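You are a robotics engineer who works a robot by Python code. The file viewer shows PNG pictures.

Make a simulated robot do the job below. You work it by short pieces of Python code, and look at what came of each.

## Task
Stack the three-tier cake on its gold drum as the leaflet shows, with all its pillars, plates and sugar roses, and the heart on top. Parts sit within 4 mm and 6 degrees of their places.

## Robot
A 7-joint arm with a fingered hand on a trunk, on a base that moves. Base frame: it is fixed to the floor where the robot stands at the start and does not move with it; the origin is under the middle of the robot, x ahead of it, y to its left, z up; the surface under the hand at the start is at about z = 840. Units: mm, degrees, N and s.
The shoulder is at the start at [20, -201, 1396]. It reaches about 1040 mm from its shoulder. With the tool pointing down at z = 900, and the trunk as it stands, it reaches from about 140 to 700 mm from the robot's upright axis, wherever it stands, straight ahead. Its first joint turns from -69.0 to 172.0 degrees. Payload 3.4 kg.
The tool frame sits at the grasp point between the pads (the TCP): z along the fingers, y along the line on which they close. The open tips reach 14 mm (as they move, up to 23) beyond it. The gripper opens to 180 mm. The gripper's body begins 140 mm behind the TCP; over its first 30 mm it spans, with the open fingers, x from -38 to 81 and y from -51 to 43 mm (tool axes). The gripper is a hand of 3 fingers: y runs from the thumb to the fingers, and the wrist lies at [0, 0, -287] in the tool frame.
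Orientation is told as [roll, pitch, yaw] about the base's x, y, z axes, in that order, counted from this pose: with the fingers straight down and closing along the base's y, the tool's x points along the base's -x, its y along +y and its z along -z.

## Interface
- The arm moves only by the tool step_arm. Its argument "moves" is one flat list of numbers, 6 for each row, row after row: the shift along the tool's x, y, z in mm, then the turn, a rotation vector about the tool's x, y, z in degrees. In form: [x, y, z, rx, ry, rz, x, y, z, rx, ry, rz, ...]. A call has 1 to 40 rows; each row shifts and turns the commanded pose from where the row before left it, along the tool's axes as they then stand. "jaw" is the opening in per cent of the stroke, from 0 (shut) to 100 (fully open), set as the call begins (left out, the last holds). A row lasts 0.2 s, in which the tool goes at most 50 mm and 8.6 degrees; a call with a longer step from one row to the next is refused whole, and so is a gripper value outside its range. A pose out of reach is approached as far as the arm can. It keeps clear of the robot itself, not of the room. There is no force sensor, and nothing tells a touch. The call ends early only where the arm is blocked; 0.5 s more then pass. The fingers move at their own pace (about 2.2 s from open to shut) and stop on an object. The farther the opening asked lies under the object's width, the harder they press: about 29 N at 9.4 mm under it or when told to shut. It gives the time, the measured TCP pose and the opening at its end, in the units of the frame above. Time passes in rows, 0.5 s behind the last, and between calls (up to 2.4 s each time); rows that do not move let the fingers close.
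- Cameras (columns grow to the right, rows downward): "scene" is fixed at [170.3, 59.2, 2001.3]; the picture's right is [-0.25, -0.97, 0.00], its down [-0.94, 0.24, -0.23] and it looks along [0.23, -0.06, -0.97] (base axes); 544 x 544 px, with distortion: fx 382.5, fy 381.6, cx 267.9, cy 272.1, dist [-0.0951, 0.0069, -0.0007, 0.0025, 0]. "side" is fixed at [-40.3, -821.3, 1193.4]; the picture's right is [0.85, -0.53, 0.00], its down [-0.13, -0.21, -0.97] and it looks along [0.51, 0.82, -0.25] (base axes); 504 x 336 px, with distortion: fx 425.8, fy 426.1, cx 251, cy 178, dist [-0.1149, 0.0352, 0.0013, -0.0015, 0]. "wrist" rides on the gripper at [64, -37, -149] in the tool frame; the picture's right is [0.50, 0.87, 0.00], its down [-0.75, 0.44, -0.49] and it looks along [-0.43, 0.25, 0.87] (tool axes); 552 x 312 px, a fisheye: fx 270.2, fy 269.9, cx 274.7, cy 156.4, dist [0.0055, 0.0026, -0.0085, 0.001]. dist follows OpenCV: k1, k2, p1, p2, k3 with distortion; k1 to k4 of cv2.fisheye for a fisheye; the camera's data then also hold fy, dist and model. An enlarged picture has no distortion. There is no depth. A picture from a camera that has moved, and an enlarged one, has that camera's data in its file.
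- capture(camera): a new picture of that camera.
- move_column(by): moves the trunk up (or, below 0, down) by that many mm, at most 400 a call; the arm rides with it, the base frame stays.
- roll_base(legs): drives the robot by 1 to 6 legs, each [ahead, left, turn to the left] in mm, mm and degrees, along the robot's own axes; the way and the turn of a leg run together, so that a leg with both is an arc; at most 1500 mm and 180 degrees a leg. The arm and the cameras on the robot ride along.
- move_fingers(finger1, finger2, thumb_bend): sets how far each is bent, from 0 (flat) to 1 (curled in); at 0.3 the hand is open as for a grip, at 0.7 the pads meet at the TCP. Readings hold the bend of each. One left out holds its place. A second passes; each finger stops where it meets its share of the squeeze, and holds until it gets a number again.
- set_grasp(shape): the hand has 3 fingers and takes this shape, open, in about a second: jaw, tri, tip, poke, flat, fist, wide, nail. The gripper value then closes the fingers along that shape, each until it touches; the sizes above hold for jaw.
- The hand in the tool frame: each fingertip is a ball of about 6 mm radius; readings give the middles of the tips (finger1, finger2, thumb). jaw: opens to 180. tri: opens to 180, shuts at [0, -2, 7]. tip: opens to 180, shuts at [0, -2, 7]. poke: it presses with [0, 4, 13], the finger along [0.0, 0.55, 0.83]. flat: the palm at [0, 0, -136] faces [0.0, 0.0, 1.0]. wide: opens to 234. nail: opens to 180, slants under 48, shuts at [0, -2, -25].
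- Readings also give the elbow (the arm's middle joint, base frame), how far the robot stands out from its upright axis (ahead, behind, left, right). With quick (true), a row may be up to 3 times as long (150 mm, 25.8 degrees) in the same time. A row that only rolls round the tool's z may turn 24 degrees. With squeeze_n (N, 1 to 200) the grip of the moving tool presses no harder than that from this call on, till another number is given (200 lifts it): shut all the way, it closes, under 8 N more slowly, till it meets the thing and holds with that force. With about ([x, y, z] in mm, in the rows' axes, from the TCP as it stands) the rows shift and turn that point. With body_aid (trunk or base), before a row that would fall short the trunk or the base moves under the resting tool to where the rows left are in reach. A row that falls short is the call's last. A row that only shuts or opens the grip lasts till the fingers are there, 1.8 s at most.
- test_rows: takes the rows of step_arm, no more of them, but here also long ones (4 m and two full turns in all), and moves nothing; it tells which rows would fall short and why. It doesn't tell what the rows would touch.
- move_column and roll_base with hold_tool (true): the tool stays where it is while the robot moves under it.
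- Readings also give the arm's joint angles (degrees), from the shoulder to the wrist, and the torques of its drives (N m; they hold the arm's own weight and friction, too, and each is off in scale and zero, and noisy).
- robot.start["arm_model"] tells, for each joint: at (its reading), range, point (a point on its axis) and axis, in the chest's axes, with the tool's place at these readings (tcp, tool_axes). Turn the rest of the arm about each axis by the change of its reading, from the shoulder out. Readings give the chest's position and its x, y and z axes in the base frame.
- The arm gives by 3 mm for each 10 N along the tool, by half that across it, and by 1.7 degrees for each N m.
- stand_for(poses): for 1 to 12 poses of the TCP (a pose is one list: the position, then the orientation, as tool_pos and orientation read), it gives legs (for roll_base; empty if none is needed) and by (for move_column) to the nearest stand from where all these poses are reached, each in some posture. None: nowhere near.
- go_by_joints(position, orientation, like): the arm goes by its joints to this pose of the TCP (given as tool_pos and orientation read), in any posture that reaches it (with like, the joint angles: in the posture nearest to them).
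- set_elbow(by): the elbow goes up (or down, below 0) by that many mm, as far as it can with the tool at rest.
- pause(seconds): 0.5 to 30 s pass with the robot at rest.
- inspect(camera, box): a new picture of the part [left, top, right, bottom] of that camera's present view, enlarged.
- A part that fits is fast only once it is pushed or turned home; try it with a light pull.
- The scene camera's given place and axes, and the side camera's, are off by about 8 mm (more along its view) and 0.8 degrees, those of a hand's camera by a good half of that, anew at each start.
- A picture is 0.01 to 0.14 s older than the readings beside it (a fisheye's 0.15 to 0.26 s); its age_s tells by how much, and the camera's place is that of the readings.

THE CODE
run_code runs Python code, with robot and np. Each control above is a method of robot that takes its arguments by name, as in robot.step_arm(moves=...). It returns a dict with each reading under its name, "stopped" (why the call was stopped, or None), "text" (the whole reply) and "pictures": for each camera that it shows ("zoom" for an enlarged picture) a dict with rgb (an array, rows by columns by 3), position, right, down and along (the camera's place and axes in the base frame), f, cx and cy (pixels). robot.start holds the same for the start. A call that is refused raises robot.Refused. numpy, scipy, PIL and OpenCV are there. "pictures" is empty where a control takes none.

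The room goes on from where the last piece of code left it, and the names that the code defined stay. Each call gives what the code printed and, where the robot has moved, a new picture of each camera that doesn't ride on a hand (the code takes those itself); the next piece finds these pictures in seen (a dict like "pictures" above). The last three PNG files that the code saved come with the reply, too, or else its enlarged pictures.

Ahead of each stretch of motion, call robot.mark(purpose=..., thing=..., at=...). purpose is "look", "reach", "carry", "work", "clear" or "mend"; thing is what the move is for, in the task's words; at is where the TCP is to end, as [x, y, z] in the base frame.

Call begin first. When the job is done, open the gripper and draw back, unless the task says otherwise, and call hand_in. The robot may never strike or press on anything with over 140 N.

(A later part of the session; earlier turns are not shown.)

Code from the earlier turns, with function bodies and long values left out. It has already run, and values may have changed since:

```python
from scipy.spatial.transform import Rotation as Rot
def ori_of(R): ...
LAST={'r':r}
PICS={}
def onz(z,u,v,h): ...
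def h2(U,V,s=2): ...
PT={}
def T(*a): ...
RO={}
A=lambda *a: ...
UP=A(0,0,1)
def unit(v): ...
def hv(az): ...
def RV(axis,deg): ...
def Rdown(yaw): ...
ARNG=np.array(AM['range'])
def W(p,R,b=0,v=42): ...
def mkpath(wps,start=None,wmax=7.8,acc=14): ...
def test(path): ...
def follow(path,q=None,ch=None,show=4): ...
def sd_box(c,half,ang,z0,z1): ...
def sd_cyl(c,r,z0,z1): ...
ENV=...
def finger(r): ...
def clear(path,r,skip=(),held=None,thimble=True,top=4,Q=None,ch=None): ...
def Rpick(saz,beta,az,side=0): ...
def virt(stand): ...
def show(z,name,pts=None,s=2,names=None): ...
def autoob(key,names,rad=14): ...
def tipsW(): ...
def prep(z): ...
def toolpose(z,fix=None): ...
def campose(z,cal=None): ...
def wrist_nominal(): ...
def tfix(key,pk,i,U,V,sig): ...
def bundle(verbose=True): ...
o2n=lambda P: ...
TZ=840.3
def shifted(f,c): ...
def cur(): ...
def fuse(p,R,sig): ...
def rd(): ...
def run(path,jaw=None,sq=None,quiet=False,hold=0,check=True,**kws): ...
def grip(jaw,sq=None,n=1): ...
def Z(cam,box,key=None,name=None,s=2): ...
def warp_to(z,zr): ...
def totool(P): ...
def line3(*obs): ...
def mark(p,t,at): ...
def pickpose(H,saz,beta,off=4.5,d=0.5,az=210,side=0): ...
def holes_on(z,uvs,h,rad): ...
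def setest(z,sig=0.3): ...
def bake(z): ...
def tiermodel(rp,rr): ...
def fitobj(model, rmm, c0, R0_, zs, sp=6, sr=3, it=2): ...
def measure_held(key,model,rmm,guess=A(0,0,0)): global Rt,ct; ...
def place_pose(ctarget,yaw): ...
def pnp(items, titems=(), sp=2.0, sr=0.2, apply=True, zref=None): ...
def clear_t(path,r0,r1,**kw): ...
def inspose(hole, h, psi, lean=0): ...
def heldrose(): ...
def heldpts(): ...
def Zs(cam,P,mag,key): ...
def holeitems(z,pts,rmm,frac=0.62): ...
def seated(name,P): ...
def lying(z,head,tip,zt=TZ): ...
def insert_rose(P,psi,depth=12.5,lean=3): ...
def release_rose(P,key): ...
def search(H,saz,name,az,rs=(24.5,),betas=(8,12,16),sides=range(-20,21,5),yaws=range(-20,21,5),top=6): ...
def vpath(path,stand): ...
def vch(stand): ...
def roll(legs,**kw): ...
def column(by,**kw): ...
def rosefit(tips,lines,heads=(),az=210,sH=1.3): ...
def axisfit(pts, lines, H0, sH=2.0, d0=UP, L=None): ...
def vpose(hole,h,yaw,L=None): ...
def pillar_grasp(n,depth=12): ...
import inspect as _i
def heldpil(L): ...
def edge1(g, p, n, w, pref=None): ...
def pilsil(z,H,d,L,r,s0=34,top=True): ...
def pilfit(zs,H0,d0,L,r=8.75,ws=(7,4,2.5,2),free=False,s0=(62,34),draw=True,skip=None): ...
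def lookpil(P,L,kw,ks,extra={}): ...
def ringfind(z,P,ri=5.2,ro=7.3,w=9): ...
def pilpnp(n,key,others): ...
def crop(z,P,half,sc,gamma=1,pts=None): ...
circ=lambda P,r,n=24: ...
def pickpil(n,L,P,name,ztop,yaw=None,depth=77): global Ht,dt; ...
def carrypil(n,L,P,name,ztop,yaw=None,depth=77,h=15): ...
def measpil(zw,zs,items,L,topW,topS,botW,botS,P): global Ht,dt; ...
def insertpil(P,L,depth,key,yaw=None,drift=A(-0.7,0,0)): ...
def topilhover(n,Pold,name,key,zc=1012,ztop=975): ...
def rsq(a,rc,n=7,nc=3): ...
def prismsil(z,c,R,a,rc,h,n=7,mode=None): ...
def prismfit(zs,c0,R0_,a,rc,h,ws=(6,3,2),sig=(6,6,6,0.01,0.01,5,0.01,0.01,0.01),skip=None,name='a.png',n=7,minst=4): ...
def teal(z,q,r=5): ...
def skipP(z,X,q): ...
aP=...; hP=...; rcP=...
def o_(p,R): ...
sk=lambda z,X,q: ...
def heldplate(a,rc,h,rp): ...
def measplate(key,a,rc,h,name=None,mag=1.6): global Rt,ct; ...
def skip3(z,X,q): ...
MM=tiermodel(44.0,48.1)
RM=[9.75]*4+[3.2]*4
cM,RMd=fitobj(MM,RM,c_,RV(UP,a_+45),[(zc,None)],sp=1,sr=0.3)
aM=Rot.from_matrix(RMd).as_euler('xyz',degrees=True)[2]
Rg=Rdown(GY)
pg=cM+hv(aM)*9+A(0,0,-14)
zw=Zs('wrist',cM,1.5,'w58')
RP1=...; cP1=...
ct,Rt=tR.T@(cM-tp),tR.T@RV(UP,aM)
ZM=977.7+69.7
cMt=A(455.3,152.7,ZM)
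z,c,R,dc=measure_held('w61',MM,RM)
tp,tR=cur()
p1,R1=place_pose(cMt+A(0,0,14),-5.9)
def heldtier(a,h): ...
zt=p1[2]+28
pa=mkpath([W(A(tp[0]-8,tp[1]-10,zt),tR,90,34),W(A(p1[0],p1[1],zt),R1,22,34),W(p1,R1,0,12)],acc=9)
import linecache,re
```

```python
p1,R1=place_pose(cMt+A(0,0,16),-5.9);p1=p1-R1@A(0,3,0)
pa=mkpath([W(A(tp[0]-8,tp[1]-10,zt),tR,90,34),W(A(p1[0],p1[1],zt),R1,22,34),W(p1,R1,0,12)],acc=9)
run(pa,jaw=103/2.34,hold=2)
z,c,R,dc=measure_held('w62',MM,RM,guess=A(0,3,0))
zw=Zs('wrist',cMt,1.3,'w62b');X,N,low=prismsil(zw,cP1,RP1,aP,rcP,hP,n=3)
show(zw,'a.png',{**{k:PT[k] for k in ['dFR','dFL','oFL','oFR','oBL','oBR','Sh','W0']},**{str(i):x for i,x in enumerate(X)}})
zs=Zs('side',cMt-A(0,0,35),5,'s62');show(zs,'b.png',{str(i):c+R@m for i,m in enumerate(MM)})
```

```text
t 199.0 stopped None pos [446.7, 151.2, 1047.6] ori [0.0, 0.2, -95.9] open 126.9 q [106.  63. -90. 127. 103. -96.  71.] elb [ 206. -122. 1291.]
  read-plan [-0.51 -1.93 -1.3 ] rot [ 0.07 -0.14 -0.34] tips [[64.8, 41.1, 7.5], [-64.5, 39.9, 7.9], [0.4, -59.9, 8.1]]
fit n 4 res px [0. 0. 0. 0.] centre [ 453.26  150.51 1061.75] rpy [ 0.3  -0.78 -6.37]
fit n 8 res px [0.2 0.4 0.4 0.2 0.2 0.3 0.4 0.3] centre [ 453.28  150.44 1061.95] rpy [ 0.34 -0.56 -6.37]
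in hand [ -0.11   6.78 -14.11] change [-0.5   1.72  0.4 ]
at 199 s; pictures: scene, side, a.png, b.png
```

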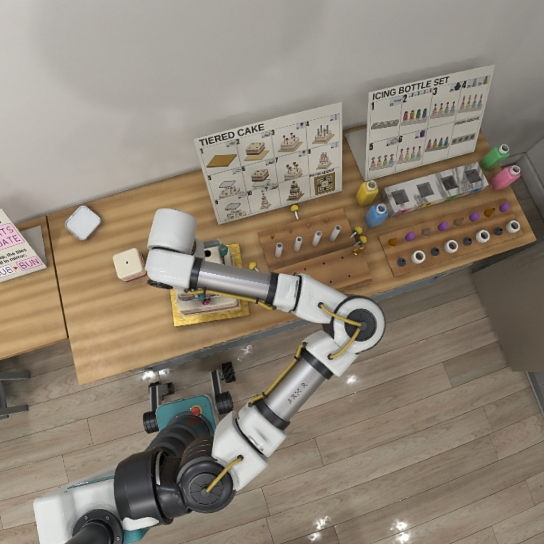

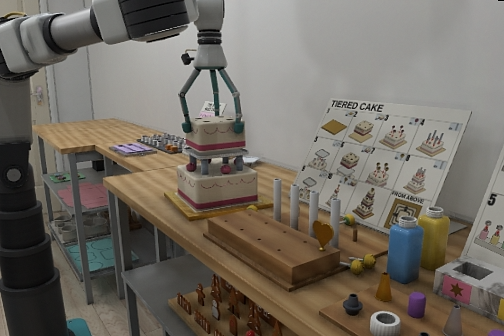

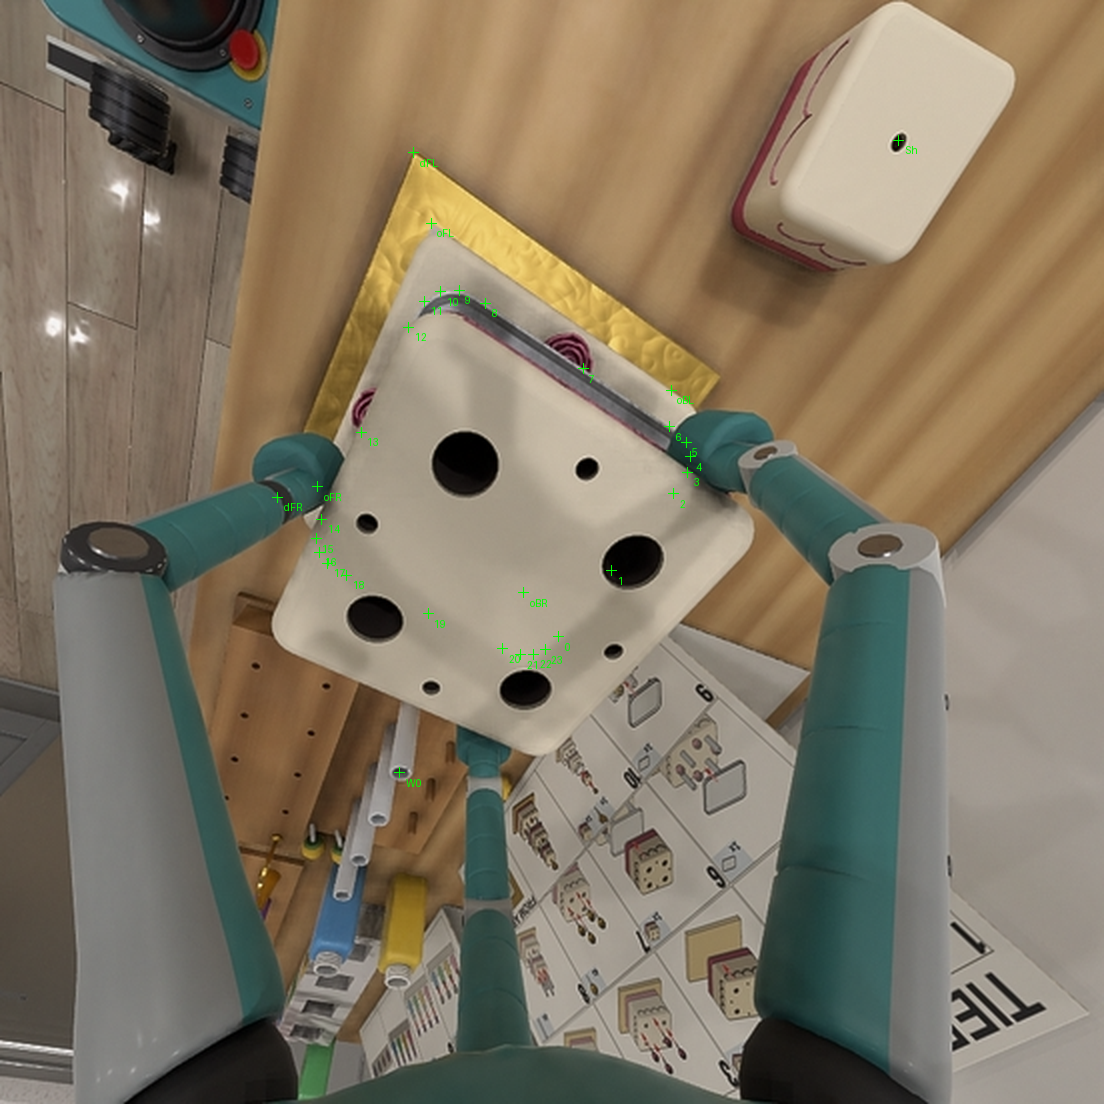

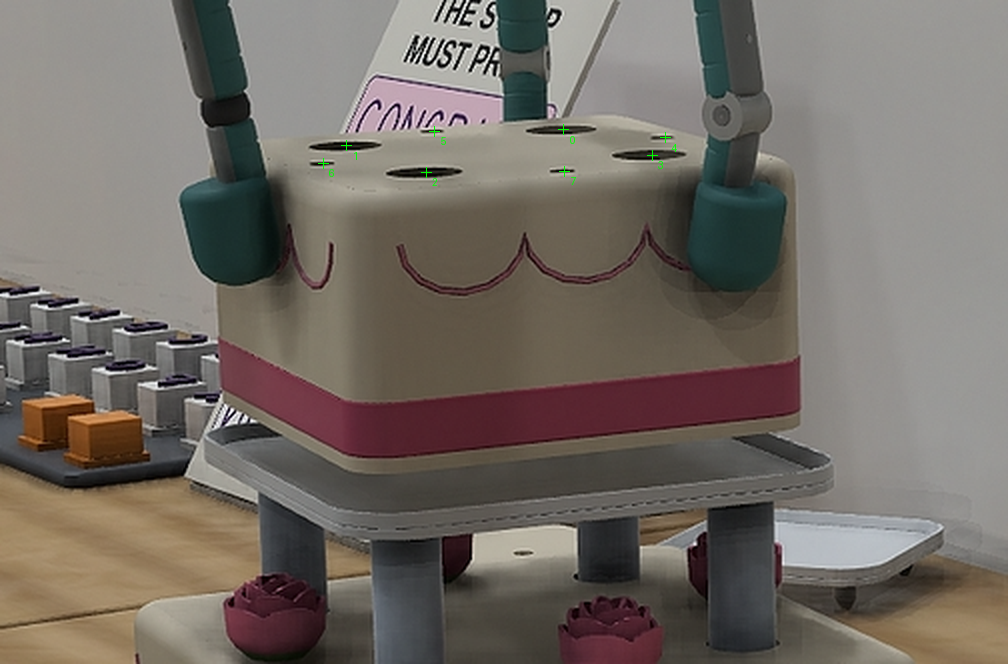

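```python
items=[(zw,PT['dFL'],*h2(414,153))]+holeitems(zw,[PT[k] for k in ['hf0','hf1','hb0','hb1','hb2']],3.5)+holeitems(zw,[PT['Sh']],3)
u,v,s=ringfind(zw,PT['W0'],w=4);items.append((zw,PT['W0'],u,v))
pnp(items,[(zs,ct+Rt@MM[i],*h2(U,V)) for i,U,V in [(0,561,130),(1,345,146),(2,424,172),(3,650,155)]])
tp,tR=cur();print('tier',tp+tR@ct,Rot.from_matrix(tR@Rt).as_euler('xyz',degrees=True))
tg=A(454.8,153.0,ZM)
p1,R1=place_pose(tg+A(0,0,7),-5.9);p2,R2=place_pose(tg+A(0,0,-1.3),-5.9)
run(mkpath([W(p1,R1,1,4),W(p2,R2,0,3)]),check=False)
z,c,R,dc=measure_held('w63',MM,RM)
zs=Zs('side',cMt-A(0,0,35),5,'s63');show(zs,'b.png',{str(i):cMt+RV(UP,-5.9)@m for i,m in enumerate(MM)})
c,R=fitobj(MM,RM,c,R,[(z,None),(zs,[0,1,2,3])])
```

```text
pnp fix [-0.41  0.4   0.02 -0.04 -0.05  0.03] res px [0.2 0.1 0.2 0.1 0.2 0.3 0.2 0.2 0.2 0.1 0.1 0.1] pose [ 446.13  151.7  1047.86]
tier [ 452.85  150.85 1061.98] [ 0.3  -0.62 -6.34]
t 200.6 stopped None pos [447.6, 154.7, 1033.2] ori [-0.5, 0.1, -95.4] open 126.4 q [105.  62. -91. 127. 101. -95.  70.] elb [ 208. -118. 1286.]
  read-plan [-0.31  0.96  1.14] rot [ 0.19 -0.12 -0.01] tips [[64.8, 41.1, 7.5], [-64.5, 39.9, 7.9], [-0.2, -58.8, 7.6]]
fit n 4 res px [0. 0. 0. 0.] centre [ 454.68  153.19 1046.43] rpy [-0.03 -0.11 -5.92]
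fit n 8 res px [0.2 0.4 0.4 0.2 0.1 0.4 0.3 0.3] centre [ 454.7   153.12 1046.6 ] rpy [-0.    0.08 -5.92]
in hand [ -0.13   6.97 -14.34] change [-0.01  0.19 -0.23]
fit n 12 res px [0.8 0.5 0.8 0.6 0.7 1.  0.9 0.2 0.4 0.1 0.6 0.9] centre [ 454.35  153.68 1047.94] rpy [ 0.26  0.19 -5.79]
at 201 s; pictures: scene, side, b.png
```

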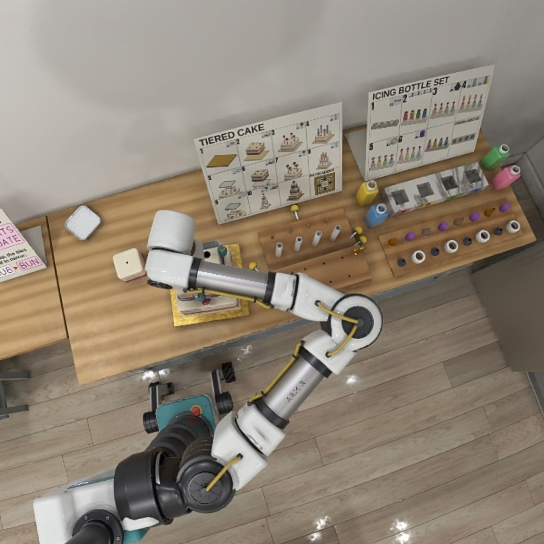

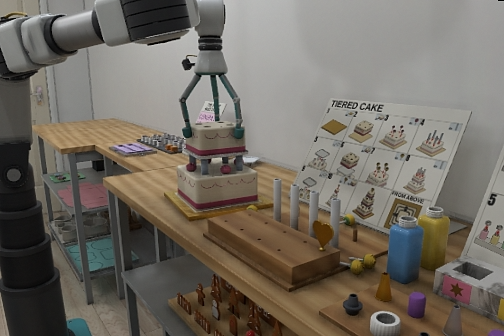

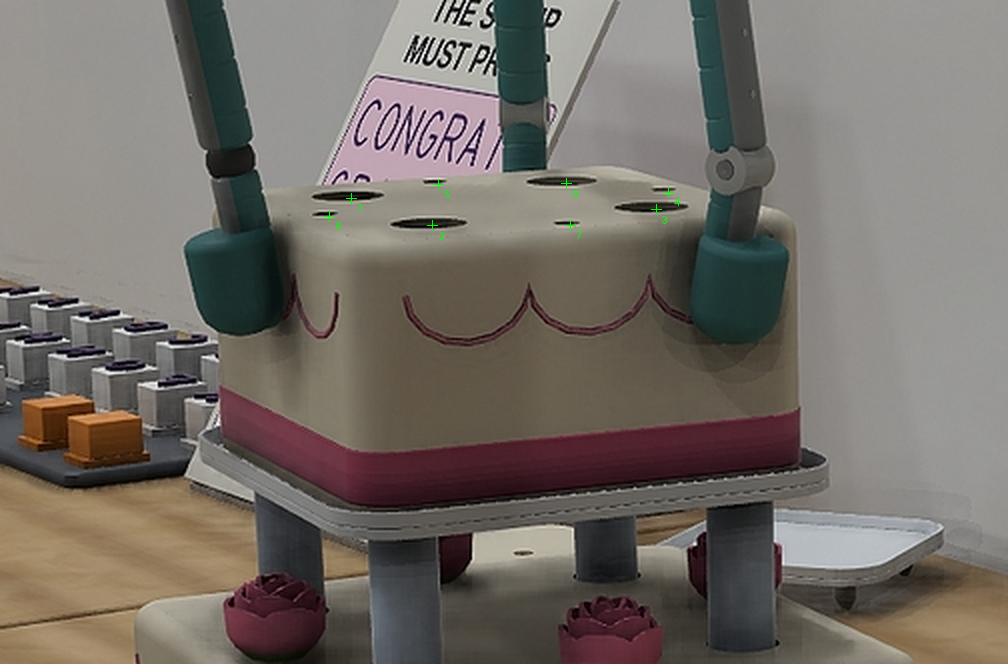

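```python
show(PICS['wY34'],'a.png',{k:RO[k][0] for k in ['Y3','Y4']});show(PICS['wY2'],'b.png',{'Y2':RO['Y2'][0]})
z=Zs('scene',A(520,-330,860),5,'c63');show(z,'c.png',{k:RO[k][0] for k in ['Y2','Y3','Y4']})
print(RO)
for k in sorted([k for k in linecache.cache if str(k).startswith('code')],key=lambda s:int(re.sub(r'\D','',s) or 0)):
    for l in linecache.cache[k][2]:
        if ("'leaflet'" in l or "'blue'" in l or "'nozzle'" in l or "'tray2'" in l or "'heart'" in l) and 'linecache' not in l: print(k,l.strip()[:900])
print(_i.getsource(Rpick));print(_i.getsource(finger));print([np.round(finger(r),1).tolist() for r in (16,19,24.5)])
```

```text
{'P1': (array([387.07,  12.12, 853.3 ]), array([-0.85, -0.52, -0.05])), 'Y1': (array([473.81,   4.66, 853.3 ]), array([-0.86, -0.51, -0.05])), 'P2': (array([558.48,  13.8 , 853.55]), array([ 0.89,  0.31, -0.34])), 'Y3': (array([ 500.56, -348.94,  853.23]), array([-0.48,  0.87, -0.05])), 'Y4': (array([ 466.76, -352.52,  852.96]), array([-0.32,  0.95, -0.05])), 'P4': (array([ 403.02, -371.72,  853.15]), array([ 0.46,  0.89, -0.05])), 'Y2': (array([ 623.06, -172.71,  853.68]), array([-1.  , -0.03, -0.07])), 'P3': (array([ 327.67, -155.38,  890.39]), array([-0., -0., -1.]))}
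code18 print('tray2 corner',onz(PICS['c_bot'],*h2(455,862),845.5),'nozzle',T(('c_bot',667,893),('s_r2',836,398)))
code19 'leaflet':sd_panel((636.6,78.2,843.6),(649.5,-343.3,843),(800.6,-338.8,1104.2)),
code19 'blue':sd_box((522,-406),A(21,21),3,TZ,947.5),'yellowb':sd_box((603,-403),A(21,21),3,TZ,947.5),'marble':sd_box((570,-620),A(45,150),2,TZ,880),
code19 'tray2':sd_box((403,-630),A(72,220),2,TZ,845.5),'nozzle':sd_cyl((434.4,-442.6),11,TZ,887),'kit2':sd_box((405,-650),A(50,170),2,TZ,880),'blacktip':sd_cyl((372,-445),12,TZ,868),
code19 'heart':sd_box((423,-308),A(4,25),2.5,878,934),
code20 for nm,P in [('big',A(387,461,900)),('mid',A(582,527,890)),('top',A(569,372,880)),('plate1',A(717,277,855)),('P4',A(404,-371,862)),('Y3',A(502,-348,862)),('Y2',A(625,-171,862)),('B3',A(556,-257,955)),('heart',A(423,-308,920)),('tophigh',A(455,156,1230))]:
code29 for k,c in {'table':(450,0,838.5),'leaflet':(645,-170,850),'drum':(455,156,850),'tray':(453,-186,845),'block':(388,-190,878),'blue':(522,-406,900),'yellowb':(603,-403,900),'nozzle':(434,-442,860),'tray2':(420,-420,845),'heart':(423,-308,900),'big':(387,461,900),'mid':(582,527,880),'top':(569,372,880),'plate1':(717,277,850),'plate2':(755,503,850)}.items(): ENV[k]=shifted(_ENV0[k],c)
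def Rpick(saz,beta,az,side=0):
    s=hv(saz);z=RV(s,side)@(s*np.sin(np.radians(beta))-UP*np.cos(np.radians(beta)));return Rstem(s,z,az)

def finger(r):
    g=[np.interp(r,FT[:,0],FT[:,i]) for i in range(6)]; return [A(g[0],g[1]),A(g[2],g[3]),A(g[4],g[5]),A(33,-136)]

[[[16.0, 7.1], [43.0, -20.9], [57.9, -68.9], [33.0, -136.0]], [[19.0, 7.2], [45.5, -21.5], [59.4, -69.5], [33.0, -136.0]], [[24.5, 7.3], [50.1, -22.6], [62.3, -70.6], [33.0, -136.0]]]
at 201 s; pictures: a.png, b.png, c.png
```

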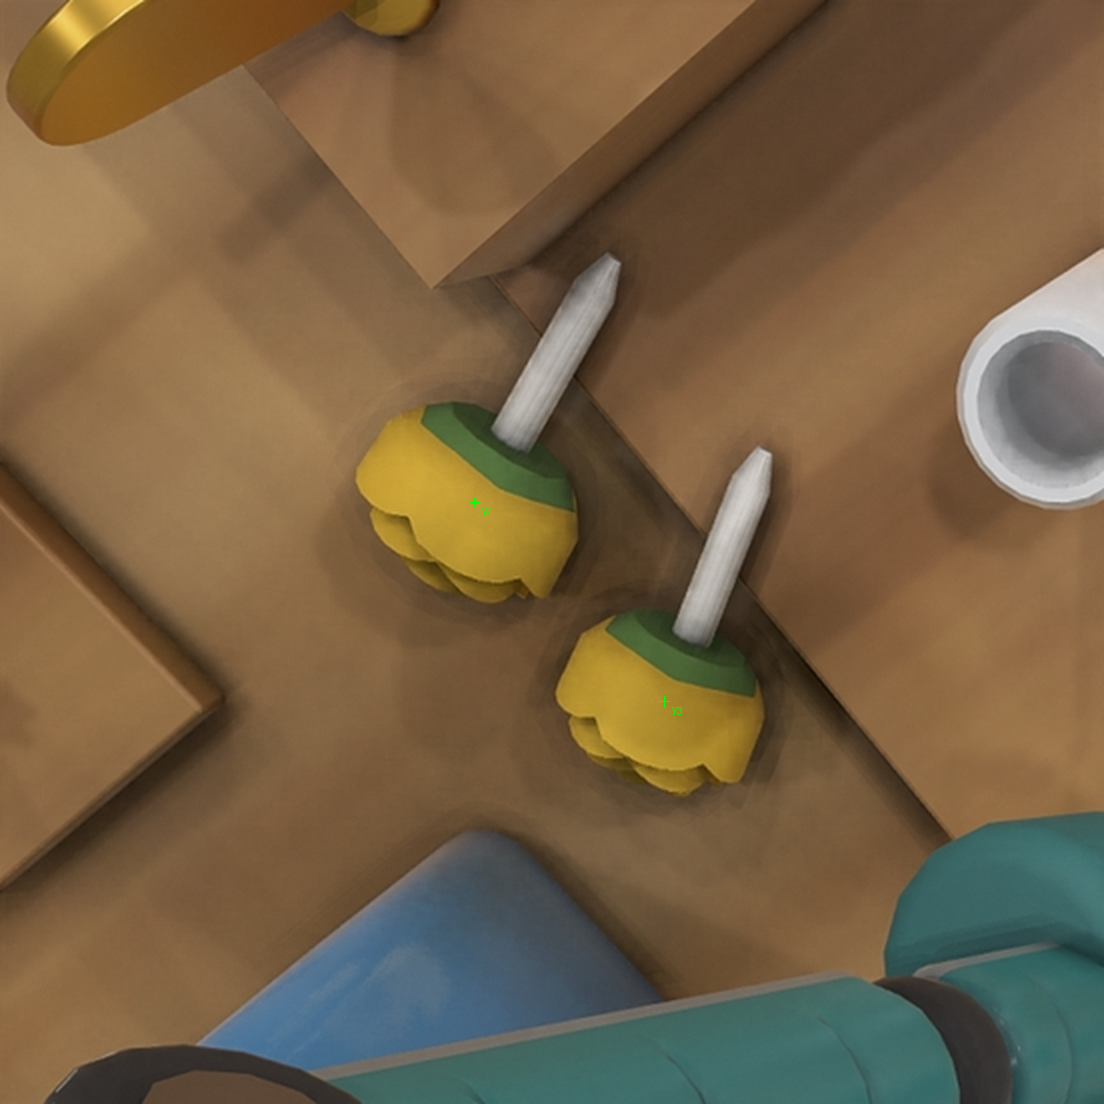

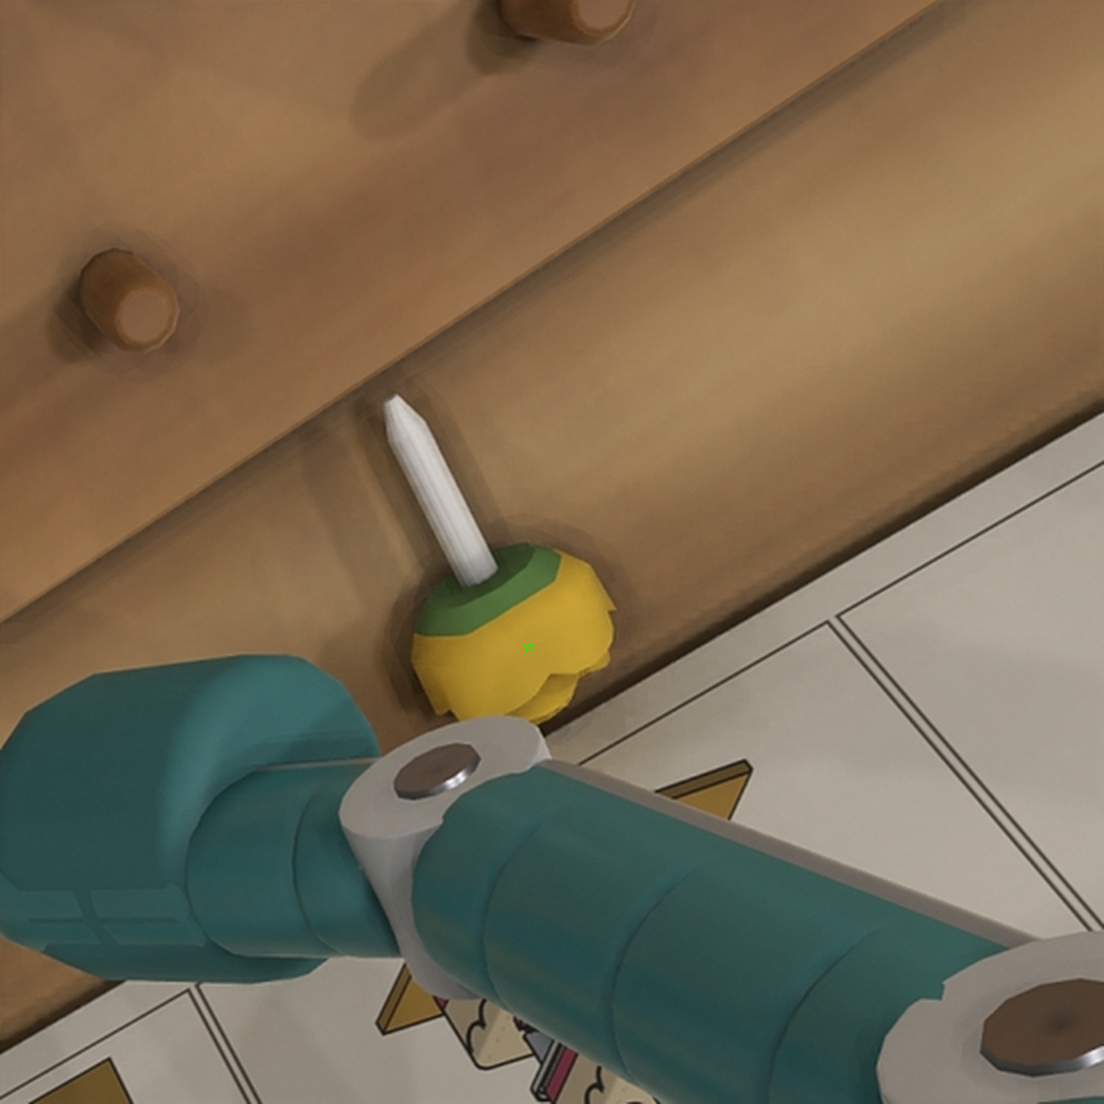

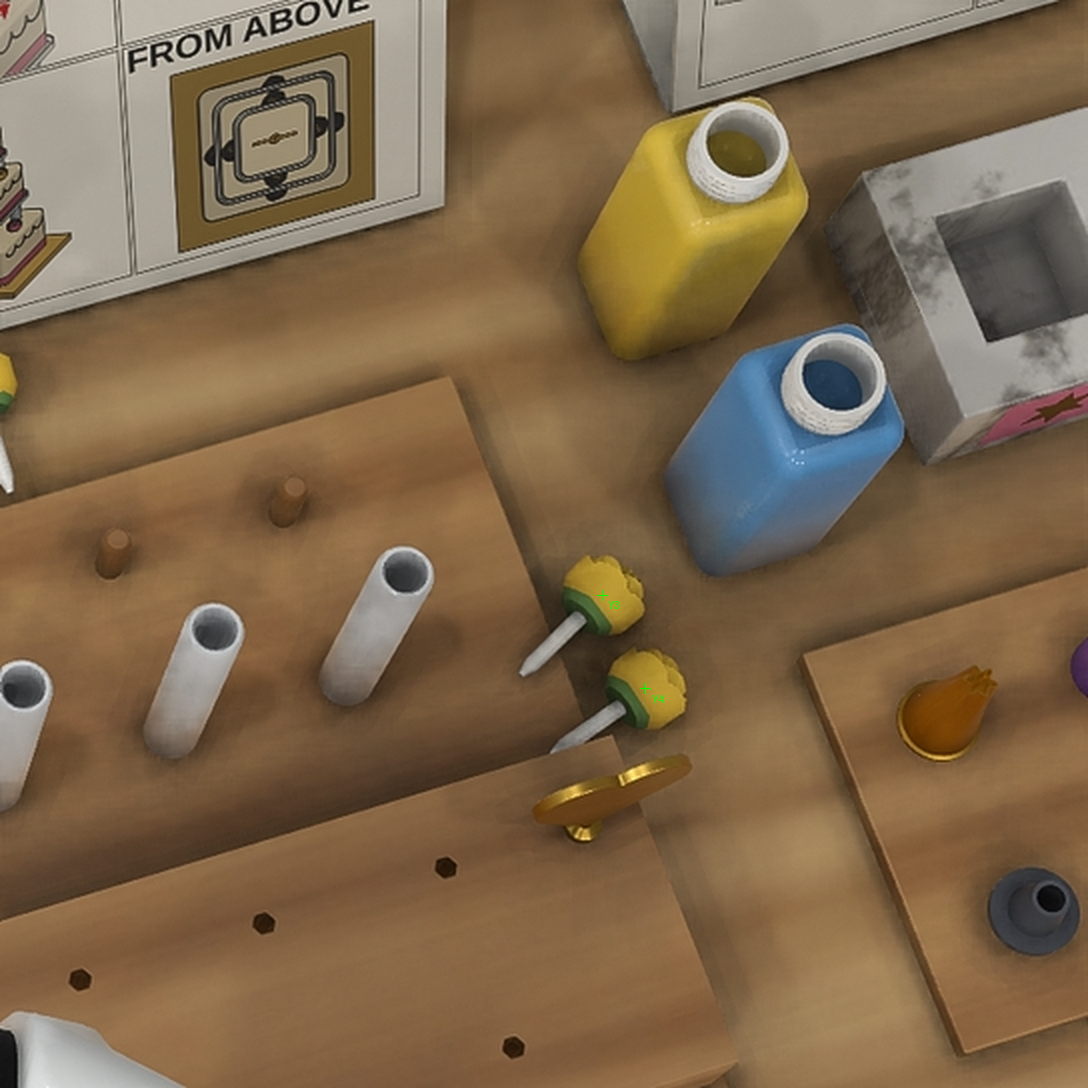

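```python
zc=PICS['c63'];w=PICS['wY34'];w2=PICS['wY2']
print('Y4 tip',T(('wY34',612,257),('c63',553,750)),'Y3 tip',T(('wY34',764,451),('c63',522,675)))
print('Y4 head',T(('wY34',470,497),('c63',646,689)),'Y3 head',T(('wY34',661,700),('c63',603,596)))
print('Y2 tip',onz(w2,*h2(391,399),852),'head',onz(w2,*h2(515,638),853.4))
print('leaflet edge',onz(w2,*h2(560,735),843.5),onz(w2,*h2(1100,415),843.5),onz(zc,*h2(0,327),843.5),onz(zc,*h2(444,205),843.5))
print('bottle foot',[np.round(onz(zc,*h2(U,V),TZ+1),1) for U,V in [(667,480),(703,565),(720,576),(800,555)]],[np.round(onz(w,*h2(U,V),TZ+1),1) for U,V in [(200,1043),(450,838),(480,830),(515,845),(660,1000)]])
print('neck',onz(zc,*h2(838,375),947.5))
def foot(name,zs,c,half=70):
    xs=np.arange(-half,half,1.0);
for k in ['blue','leaflet','block','heart','tray']:
    pts={'blue':[(490,-400,900),(520,-375,900)],'leaflet':[(623,-173,853.5)],'block':[(460,-300,860),(430,-345,860)],'heart':[(423,-345,920),(440,-320,920)],'tray':[(500,-345,844),(600,-173,844)]}[k];print(k,ENV[k](np.array(pts,float)))
```

```text
Y4 tip (array([ 454.31, -316.2 ,  854.79]), array([0.3, 0.3])) Y3 tip (array([ 482.39, -316.6 ,  849.25]), array([0., 0.]))
Y4 head (array([ 466.06, -351.78,  854.98]), array([0.1, 0.1])) Y3 head (array([ 500.08, -348.98,  853.7 ]), array([0.1, 0.1]))
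Y2 tip [ 584.67 -174.14  852.  ] head [ 623.07 -172.94  853.4 ]
leaflet edge [ 644.53 -171.49  843.5 ] [641.33 -91.54 843.5 ] [ 644.16 -188.33  843.5 ] [ 648.37 -344.58  843.5 ]
bottle foot [array([ 536.6, -386.5,  841.3]), array([ 505.3, -388.5,  841.3]), array([ 500.3, -392.6,  841.3]), array([ 500.4, -420.5,  841.3])] [array([ 502.6, -452.1,  841.3]), array([ 499.3, -395.1,  841.3]), array([ 500.8, -390.4,  841.3]), array([ 505.3, -387.6,  841.3]), array([ 535.8, -386.1,  841.3])]
neck [ 522.3  -406.98  947.5 ]
blue [ 9.18 10.44]
leaflet [20.92]
block [12.88 15.86]
heart [11.35 13.47]
tray [14.23 18.4 ]
at 201 s; pictures: none, as the robot has not moved
```

```python
def rbox(c,half,ang,z0,z1,r):
    f=sd_box(c,np.array(half)-r,ang,z0-r,z1-r);return lambda X:f(X)-r
_b1=rbox((521.5,-407.5),A(21.3,21.3),2.7,TZ,936,7);_b2=sd_cyl((522,-407),15,TZ,948)
ENV['blue']=lambda X:np.minimum(_b1(X),_b2(X))
ENV['mid']=rbox(A(454.5,153.5),A(62,62),-5.9,985,1048,5);ENV['plate1']=sd_box((455.3,152.7),69.5,-6,975,982)
for i,y in enumerate([-78.6,-138.5,-198.6,-258.3]): ENV['peg%d'%i]=sd_cyl((547.5+2.5*i,y),5,847,873)
RO['Y4']=(A(466.4,-352.1,853.6),hv(108.6));RO['Y3']=(A(500.2,-349,853.4),hv(118.9));RO['Y2']=(A(623.07,-172.9,853.4),hv(181.8))
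def saz_(n): return np.degrees(np.arctan2(RO[n][1][1],RO[n][1][0]))
def search2(n,az,betas,sides,yaws,r_=24.5,skip=(),top=5,pen=0.06,bw=0.05,cap=7,ds=(0,2)):
    H=RO[n][0];out=[]
    for b in betas:
        for sd in sides:
            for yw in yaws:
                for d in ds:
                    pp,Rp=pickpose(H,saz_(n)+yw,b,off=3.0*max(0,1-abs(yw)/45),d=0,az=az,side=sd);pp=pp+UP*d
                    cl=sorted(clear([(pp,Rp)],r_,thimble=False,top=8,skip=(n,)+tuple(skip))+clear([(pp,Rp)],16,thimble=False,top=8,skip=(n,)+tuple(skip)))
                    tb=min([c[0] for c in cl if c[1] in('table',)]+[9]);o=[c for c in cl if c[1]!='table']
                    pit=np.degrees(np.arcsin((Rp.T@RO[n][1])[2]))
                    if tb>0.5: out.append((round(min(o[0][0],cap)-pen*abs(yw)-0.03*abs(sd)+bw*pit-0.3*d,2),b,sd,yw,d,'pitch %.0f'%pit,tb,[c[:3] for c in o[:3]]));break
    print(n,az)
    for o in sorted(out,reverse=True)[:top]: print('  ',o)
import time;t0=time.time()
for az in (90,210):
    search2('Y1',az,(12,),(-10,0,10),(-10,0,10),top=2)
    search2('Y4',az,(8,12,16),range(-15,16,5),range(-15,21,5),top=4)
print(time.time()-t0)
search2('Y3',90,(0,8,14,20),range(-20,21,10),list(range(-45,-14,5))+[30,40,45],skip=('Y4',),top=6,pen=0.15)
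search2('Y2',90,(-20,-15,-10,-5),(0,),(-30,-20,-10,0,10,20,30),r_=22,top=6,pen=0.1,bw=0)
```

```text
Y1 90
   (np.float64(7.65), 12, 0, 0, 0, 'pitch 15', 2.2, [(6.9, 'drum', 'f2_0'), (9.2, 'big', 'f2_2'), (10.6, 'big', 'f2_2')])
   (np.float64(7.14), 12, 0, -10, 0, 'pitch 15', 2.0, [(11.0, 'drum', 'f2_0'), (11.5, 'big', 'f1_2'), (13.4, 'W0', 'f0_2')])
Y4 90
   (np.float64(6.81), 16, -15, 5, 0, 'pitch 17', 1.1, [(6.7, 'Y3', 'f1_0'), (7.7, 'tray', 'f1_0'), (8.2, 'blue', 'f2_1')])
   (np.float64(6.35), 16, -15, 0, 0, 'pitch 16', 1.2, [(6.0, 'Y3', 'f1_0'), (6.4, 'tray', 'f0_0'), (8.0, 'tray', 'f1_0')])
   (np.float64(5.71), 12, -15, 5, 0, 'pitch 13', 2.6, [(5.8, 'Y3', 'f1_0'), (7.0, 'tray', 'f1_0'), (8.1, 'tray', 'f0_0')])
   (np.float64(5.27), 8, -15, 10, 0, 'pitch 10', 3.4, [(5.8, 'Y3', 'f1_0'), (6.0, 'tray', 'f1_0'), (6.5, 'blue', 'f2_1')])
Y1 210
   (np.float64(-0.45), 12, -10, -10, 0, 'pitch 13', 2.1, [(-0.2, 'W0', 'f1_2'), (4.1, 'W0', 'f1_2'), (5.4, 'mid', 'cam')])
   (np.float64(-6.75), 12, -10, 0, 0, 'pitch 15', 2.2, [(-7.2, 'mid', 'cam'), (-7.2, 'mid', 'cam'), (2.2, 'W0', 'f1_2')])
Y4 210
   (np.float64(6.81), 16, -15, 5, 0, 'pitch 17', 1.1, [(6.7, 'Y3', 'f2_0'), (7.7, 'tray', 'f2_0'), (8.2, 'blue', 'f0_1')])
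   (np.float64(6.35), 16, -15, 0, 0, 'pitch 16', 1.2, [(6.0, 'Y3', 'f2_0'), (6.4, 'tray', 'f1_0'), (8.0, 'tray', 'f2_0')])
   (np.float64(5.71), 12, -15, 5, 0, 'pitch 13', 2.6, [(5.8, 'Y3', 'f2_0'), (7.0, 'tray', 'f2_0'), (8.1, 'tray', 'f1_0')])
   (np.float64(5.27), 8, -15, 10, 0, 'pitch 10', 3.4, [(5.8, 'Y3', 'f2_0'), (6.0, 'tray', 'f2_0'), (6.5, 'blue', 'f0_1')])
3.2514262199401855
Y3 90
   (np.float64(-0.93), 14, -20, 40, 0, 'pitch 23', 1.2, [(4.5, 'yellowb', 'f2_2'), (4.9, 'blue', 'f2_1'), (7.0, 'tray', 'f1_0')])
   (np.float64(-1.7), 14, 0, 30, 0, 'pitch 12', 1.1, [(2.2, 'tray', 'f1_0'), (2.9, 'tray', 'f1_0'), (3.3, 'yellowb', 'f2_2')])
   (np.float64(-1.97), 8, -10, 40, 0, 'pitch 13', 3.4, [(3.7, 'tray', 'f1_0'), (5.1, 'tray', 'f1_0'), (6.4, 'blue', 'f2_2')])
   (np.float64(-2.61), 8, -10, 45, 0, 'pitch 13', 3.4, [(3.8, 'tray', 'f1_0'), (4.0, 'yellowb', 'f2_2'), (5.1, 'tray', 'f1_0')])
   (np.float64(-2.69), 20, -10, 30, 2, 'pitch 22', 0.8, [(1.6, 'blue', 'f2_1'), (3.2, 'blue', 'f2_1'), (3.4, 'yellowb', 'f2_2')])
   (np.float64(-2.85), 8, 0, 30, 0, 'pitch 7', 3.5, [(1.3, 'tray', 'f1_0'), (1.5, 'tray', 'f1_0'), (4.8, 'blue', 'f2_1')])
Y2 90
   (np.float64(2.2), -20, 0, 0, 0, 'pitch -20', 2.0, [(2.2, 'leaflet', 'f2_0'), (6.1, 'leaflet', 'f2_0'), (14.6, 'tray', 'f0_0')])
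   (np.float64(1.0), -15, 0, 0, 0, 'pitch -15', 3.2, [(1.0, 'leaflet', 'f2_0'), (4.9, 'leaflet', 'f2_1'), (16.7, 'tray', 'f0_0')])
   (np.float64(1.0), -20, 0, 10, 0, 'pitch -20', 2.2, [(2.0, 'leaflet', 'f2_0'), (5.9, 'leaflet', 'f2_0'), (12.2, 'tray', 'f1_0')])
   (np.float64(1.0), -20, 0, -10, 0, 'pitch -20', 2.2, [(2.0, 'leaflet', 'f2_0'), (5.9, 'leaflet', 'f2_0'), (11.9, 'tray', 'f0_0')])
   (np.float64(0.3), -20, 0, 20, 0, 'pitch -19', 2.4, [(2.3, 'leaflet', 'f2_0'), (6.0, 'leaflet', 'f2_0'), (10.2, 'tray', 'f1_0')])
   (np.float64(0.3), -20, 0, -20, 0, 'pitch -19', 2.4, [(2.3, 'leaflet', 'f2_0'), (6.0, 'leaflet', 'f2_0'), (9.8, 'tray', 'f0_0')])
at 201 s; pictures: none, as the robot has not moved
```

```python
search2('Y1',210,(10,13,16,19),range(-25,-4,5),range(-20,6,5),top=8,cap=10)
RM_=RV(UP,-5.85);cMd=A(454.5,153.5,1048)
HM={k:cMd+RM_@m for k,m in zip(['pBL','pFL','pFR','pBR','far','left','front','right'],MM)};print({k:np.round(v,1).tolist() for k,v in HM.items()})
st=(-23,235,0,0)
for az,b,sd,yw in [(90,12,0,0),(210,16,-15,-10)]:
    pp,Rp=pickpose(RO['Y1'][0],saz_('Y1')+yw,b,off=3,d=0,az=az,side=sd);print(az,ori_of(Rp))
    Ht=Rp.T@(RO['Y1'][0]-pp);dt=Rp.T@RO['Y1'][1]
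    for psi in (70,80,90):
        p1,R1=inspose(HM['left'],7,psi,3)
        f=virt(st);seq=[(A(448,-20,1100),Rdown(-95))]+([(A(448,-20,1100),Rdown(-20)),(A(448,-20,1100),Rdown(55))] if az==90 else [])+[(pp+UP*150,Rp),(pp,Rp),(pp+UP*230,Rp),(p1,R1)]
        pa=vpath(mkpath([W(p,R) for p,R in seq[1:]],start=seq[0]),st);Q=np.array(follow(pa,show=0))
        print(psi,len(pa),np.round(Q[-1]),np.round(np.minimum(Q-ARNG[:,0],ARNG[:,1]-Q).min(0)),np.degrees(Rot.from_matrix(Rp.T@R1).magnitude()).round(),clear([inspose(HM['left'],-13,psi,3)],24.5,thimble=False,top=2))
print(ARNG)
```

```text
Y1 210
   (np.float64(8.82), 13, -5, -20, 0, 'pitch 13', 1.5, [(9.5, 'mid', 'cam'), (9.5, 'mid', 'cam'), (10.7, 'W0', 'f1_2')])
   (np.float64(7.96), 16, -5, -20, 2, 'pitch 16', 2.4, [(9.1, 'W0', 'f1_2'), (11.8, 'drum', 'f2_0'), (12.6, 'W0', 'f1_2')])
   (np.float64(7.2), 19, -5, -20, 2, 'pitch 19', 1.2, [(8.2, 'W0', 'f1_2'), (12.1, 'W0', 'f1_2'), (12.2, 'drum', 'f2_0')])
   (np.float64(7.15), 19, -5, -15, 2, 'pitch 20', 1.3, [(7.8, 'W0', 'f1_2'), (12.0, 'W0', 'f1_2'), (12.1, 'drum', 'f0_0')])
   (np.float64(6.11), 16, -5, -15, 2, 'pitch 17', 2.5, [(6.9, 'mid', 'cam'), (6.9, 'mid', 'cam'), (7.5, 'W0', 'f1_2')])
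   (np.float64(5.95), 10, -10, -20, 0, 'pitch 9', 2.7, [(7.0, 'W0', 'f1_2'), (9.5, 'W0', 'f1_2'), (11.5, 'drum', 'f2_0')])
   (np.float64(5.29), 19, -20, 0, 2, 'pitch 22', 2.1, [(5.4, 'drum', 'f0_0'), (7.5, 'W0', 'f1_2'), (9.6, 'W0', 'f1_2')])
   (np.float64(5.24), 19, -15, 0, 2, 'pitch 22', 1.9, [(5.2, 'drum', 'f0_0'), (8.2, 'mid', 'cam'), (8.2, 'mid', 'cam')])
{'pBL': [488.6, 181.3, 1048.0], 'pFL': [426.7, 187.6, 1048.0], 'pFR': [420.4, 125.7, 1048.0], 'pBR': [482.3, 119.4, 1048.0], 'far': [502.3, 148.6, 1048.0], 'left': [459.4, 201.3, 1048.0], 'front': [406.7, 158.4, 1048.0], 'right': [449.6, 105.7, 1048.0]}
90 [ 12.     0.   121.02]
70 52 [  31.   70.  -31.  142.   95.  -32. -172.] [55. 68. 42.  1. 51. 11.  0.] 91.0 [(0.3, 'mid', 'f0_1', 0), (66.3, 'plate1', 'f0_1', 0)]
80 53 [  21.   20.    7.  133.   92.  -92. -172.] [55. 43. 41.  8. 51. 12.  0.] 95.0 [(0.3, 'mid', 'f0_1', 0), (66.3, 'plate1', 'f0_1', 0)]
90 53 [  28.    9.   12.  124.   95. -110. -172.] [55. 32. 42. 14. 51.  5.  0.] 99.0 [(0.3, 'mid', 'f0_1', 0), (66.3, 'plate1', 'f0_1', 0)]
210 [ -21.05   -5.81 -125.79]
70 29 [ 86.  78. -91. 142. 104. -17.  50.] [58. 68. 44.  2. 40. 12. 83.] 86.0 [(-6.3, 'mid', 'f1_1', 0), (59.7, 'plate1', 'f1_1', 0)]
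80 29 [ 81.  74. -79. 131. 134. -31.  21.] [58. 72. 44. 12. 30. 12. 83.] 89.0 [(-6.3, 'mid', 'f1_1', 0), (59.7, 'plate1', 'f1_1', 0)]
90 30 [ 77.  69. -73. 121. 143. -45.  10.] [58. 73. 44. 19. 21. 13. 83.] 92.0 [(-6.3, 'mid', 'f1_1', 0), (59.7, 'plate1', 'f1_1', 0)]
[[ -66.  170.]
 [ -23.  147.]
 [-147.  147.]
 [   2.  144.]
 [-164.  164.]
 [-115.  115.]
 [-172.  172.]]
at 201 s; pictures: none, as the robot has not moved
```

```python
def insclear(n,az,b,sd,yw,d=0,holes=('left','far','front','right'),depth=12,psis=(60,70,80,90,100),lean=3):
    global Ht,dt
    pp,Rp=pickpose(RO[n][0],saz_(n)+yw,b,off=3*max(0,1-abs(yw)/45),d=0,az=az,side=sd);pp=pp+UP*d
    Ht=Rp.T@(RO[n][0]-pp);dt=Rp.T@RO[n][1]
    print(n,az,b,sd,yw,{h:[clear([inspose(HM[h],-depth,psi,lean)],23,thimble=False,top=1)[0][0] for psi in psis] for h in holes})
insclear('Y1',210,13,-5,-20);insclear('Y1',210,16,-5,-20,2);insclear('Y1',210,19,-5,-15,2);insclear('Y1',210,19,-20,0,2)
insclear('Y4',90,16,-15,5);insclear('Y4',90,16,-15,0)
insclear('Y3',90,14,-20,40);insclear('Y3',90,14,0,30);insclear('Y3',90,8,-10,40)
search2('Y3',90,(-15,-10,-5,0,5,10),range(-20,21,5),list(range(-45,-14,5)),skip=('Y4',),top=4,pen=0.1,bw=0)
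search2('Y3',90,(-15,-10,-5,0,5,10),range(-20,21,5),list(range(15,46,5)),skip=('Y4',),top=6,pen=0.1,bw=0,ds=(2,))
```

```text
Y1 210 13 -5 -20 {'left': [-10.7, -10.7, -10.7, -10.7, -10.7], 'far': [-9.6, -1.8, 1.7, 2.5, 2.5], 'front': [-10.7, -10.7, -10.7, -10.7, -10.7], 'right': [1.1, 0.3, -0.2, -1.4, -2.8]}
Y1 210 16 -5 -20 {'left': [-8.6, -8.6, -8.6, -8.6, -8.6], 'far': [-8.3, -1.9, 1.9, 2.8, 3.1], 'front': [-8.6, -8.6, -8.6, -8.6, -8.6], 'right': [2.0, 1.8, 1.0, 0.5, -0.7]}
Y1 210 19 -5 -15 {'left': [-3.7, -3.7, -3.7, -3.7, -3.7], 'far': [-2.8, 3.0, 4.2, 4.6, 5.0], 'front': [-3.7, -3.7, -3.7, -3.7, -3.7], 'right': [3.6, 3.2, 3.0, 2.4, 1.7]}
Y1 210 19 -20 0 {'left': [5.7, 5.7, 5.7, 5.7, 5.7], 'far': [7.2, 7.2, 7.2, 7.2, 7.2], 'front': [5.7, 5.7, 5.7, 5.7, 5.7], 'right': [7.2, 6.7, 6.7, 6.7, 6.7]}
Y4 90 16 -15 5 {'left': [0.2, 0.2, 0.2, 0.2, 0.2], 'far': [0.2, 0.2, 0.2, 0.2, 0.2], 'front': [7.2, 7.2, 7.2, 7.2, 6.9], 'right': [2.5, 3.6, 4.2, 4.6, 5.1]}
Y4 90 16 -15 0 {'left': [2.4, 2.4, 2.4, 2.4, 2.4], 'far': [2.4, 2.4, 2.4, 2.4, 2.4], 'front': [2.4, 2.4, 2.4, 2.4, 2.4], 'right': [3.5, 5.1, 5.5, 5.5, 5.0]}
Y3 90 14 -20 40 {'left': [-9.7, -9.7, -9.7, -9.7, -9.7], 'far': [-9.7, -9.7, -9.7, -9.7, -9.7], 'front': [-0.2, -1.0, -3.0, -9.1, -9.7], 'right': [-1.3, -0.8, -0.4, 0.2, 0.3]}
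Y3 90 14 0 30 {'left': [-15.5, -15.5, -15.5, -15.5, -15.5], 'far': [-15.5, -15.5, -15.5, -15.5, -15.5], 'front': [-0.5, -0.8, -1.8, -4.1, -11.5], 'right': [-6.2, -4.3, -3.5, -2.2, -1.9]}
Y3 90 8 -10 40 {'left': [-17.9, -18.0, -18.0, -18.0, -18.0], 'far': [-17.9, -17.9, -17.9, -17.9, -17.9], 'front': [-3.1, -4.3, -6.3, -9.7, -17.7], 'right': [-6.2, -5.2, -4.2, -3.3, -3.1]}
Y3 90
   (np.float64(-1.35), 10, 5, -45, 0, 'pitch 11', 2.5, [(3.3, 'blue', 'f2_1'), (3.7, 'tray', 'f0_0'), (4.4, 'blue', 'f2_0')])
   (np.float64(-2.55), 5, 5, -45, 0, 'pitch 7', 4.6, [(2.1, 'blue', 'f2_2'), (2.6, 'tray', 'f0_0'), (3.5, 'blue', 'f2_2')])
   (np.float64(-2.7), 10, 0, -45, 0, 'pitch 7', 2.5, [(1.8, 'tray', 'f0_0'), (3.5, 'tray', 'f0_0'), (4.9, 'blue', 'f2_1')])
   (np.float64(-3.1), 10, 0, -40, 0, 'pitch 8', 2.5, [(0.9, 'blue', 'f2_1'), (1.7, 'blue', 'f2_0'), (2.0, 'tray', 'f0_0')])
Y3 90
   (np.float64(0.45), 10, -5, 35, 2, 'pitch 11', 4.6, [(4.7, 'tray', 'f1_0'), (5.8, 'tray', 'f1_0'), (6.1, 'yellowb', 'f2_2')])
   (np.float64(-0.1), 10, 0, 30, 2, 'pitch 9', 4.7, [(3.5, 'tray', 'f1_0'), (4.0, 'tray', 'f1_0'), (4.8, 'blue', 'f2_1')])
   (np.float64(-0.1), 5, -10, 45, 2, 'pitch 11', 6.1, [(5.3, 'tray', 'f1_0'), (6.4, 'tray', 'f1_0'), (7.8, 'yellowb', 'f2_2')])
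   (np.float64(-0.2), 10, -10, 40, 2, 'pitch 14', 4.6, [(4.7, 'yellowb', 'f2_2'), (5.9, 'tray', 'f1_0'), (7.5, 'tray', 'f1_0')])
   (np.float64(-0.25), 10, -15, 40, 2, 'pitch 17', 4.7, [(4.8, 'blue', 'f2_2'), (7.0, 'yellowb', 'f2_2'), (7.2, 'tray', 'f1_0')])
   (np.float64(-0.25), 5, -5, 35, 2, 'pitch 7', 6.7, [(4.0, 'tray', 'f1_0'), (4.7, 'tray', 'f1_0'), (4.9, 'blue', 'f2_2')])
at 201 s; pictures: none, as the robot has not moved
```

```python
tp,tR=cur();mark('clear','middle tier',A(tp[0],tp[1],1085))
grip(165/2.34,8)
run(mkpath([W(A(tp[0],tp[1],1085),tR,0,25)]),check=False,quiet=True)
zw=Zs('wrist',cMd,1.5,'w64')
pp,Rp=pickpose(RO['Y4'][0],saz_('Y4')+3,16,off=3,d=0,az=90,side=-15)
mark('reach','sugar rose',pp)
roll([[0,-178,0]])
zs=Zs('side',cMd-A(0,0,35),5,'s65');zc=Zs('scene',cMd,6,'c65');zw=Zs('wrist',cMd,2,'w65')
c,R=fitobj(MM,RM,cMd,RM_,[(zs,[0,1,2,3]),(zc,None)],sp=2,sr=0.5)
show(zc,'a.png',{str(i):c+R@m for i,m in enumerate(MM)});show(zs,'b.png',{str(i):c+R@m for i,m in enumerate(MM)})
for nm,dirv in [('axial',-Rp[:,2]),('vert',UP),('half',unit(UP-Rp[:,2]))]:
    print(nm,clear([(pp+dirv*s,Rp) for s in range(0,140,5)],26,thimble=False,skip=('Y4','table'),top=5))
```

```text
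grip: t 202.5 open 163.9 tips [[76.9, 43.2, 7.7], [-77.3, 44.3, 7.1], [0.2, -88.0, 7.3]] pos [446.6, 153.9, 1030.8] None
t 205.8 stopped None pos [445.8, -23.8, 1084.1] ori [-0.4, 0.2, -95.4] open 163.6 q [ 109.   61.  -87.  125.  107. -100.   71.] elb [ 209. -290. 1304.]
base [-22.5, 229.0, -0.1]
fit n 12 res px [0.4 0.1 0.4 0.7 0.2 0.3 0.3 0.2 0.1 0.2 0.3 0.1] centre [ 454.94  153.15 1048.12] rpy [-0.01  0.04 -5.78]
axial [(6.0, 'Y3', 'f1_0', 0), (7.3, 'tray', 'f0_0', 0), (9.7, 'blue', 'f2_1', 0), (11.2, 'block', 'f0_0', 0), (13.5, 'heart', 'f0_0', 0)]
vert [(6.0, 'Y3', 'f1_0', 0), (7.3, 'tray', 'f0_0', 0), (9.1, 'heart', 'f0_0', 4), (9.7, 'blue', 'f2_1', 0), (11.2, 'block', 'f0_0', 5)]
half [(6.0, 'Y3', 'f1_0', 0), (7.3, 'tray', 'f0_0', 0), (9.7, 'blue', 'f2_1', 0), (11.2, 'block', 'f0_0', 0), (12.2, 'heart', 'f0_0', 3)]
at 206 s; pictures: scene, side, a.png, b.png
```

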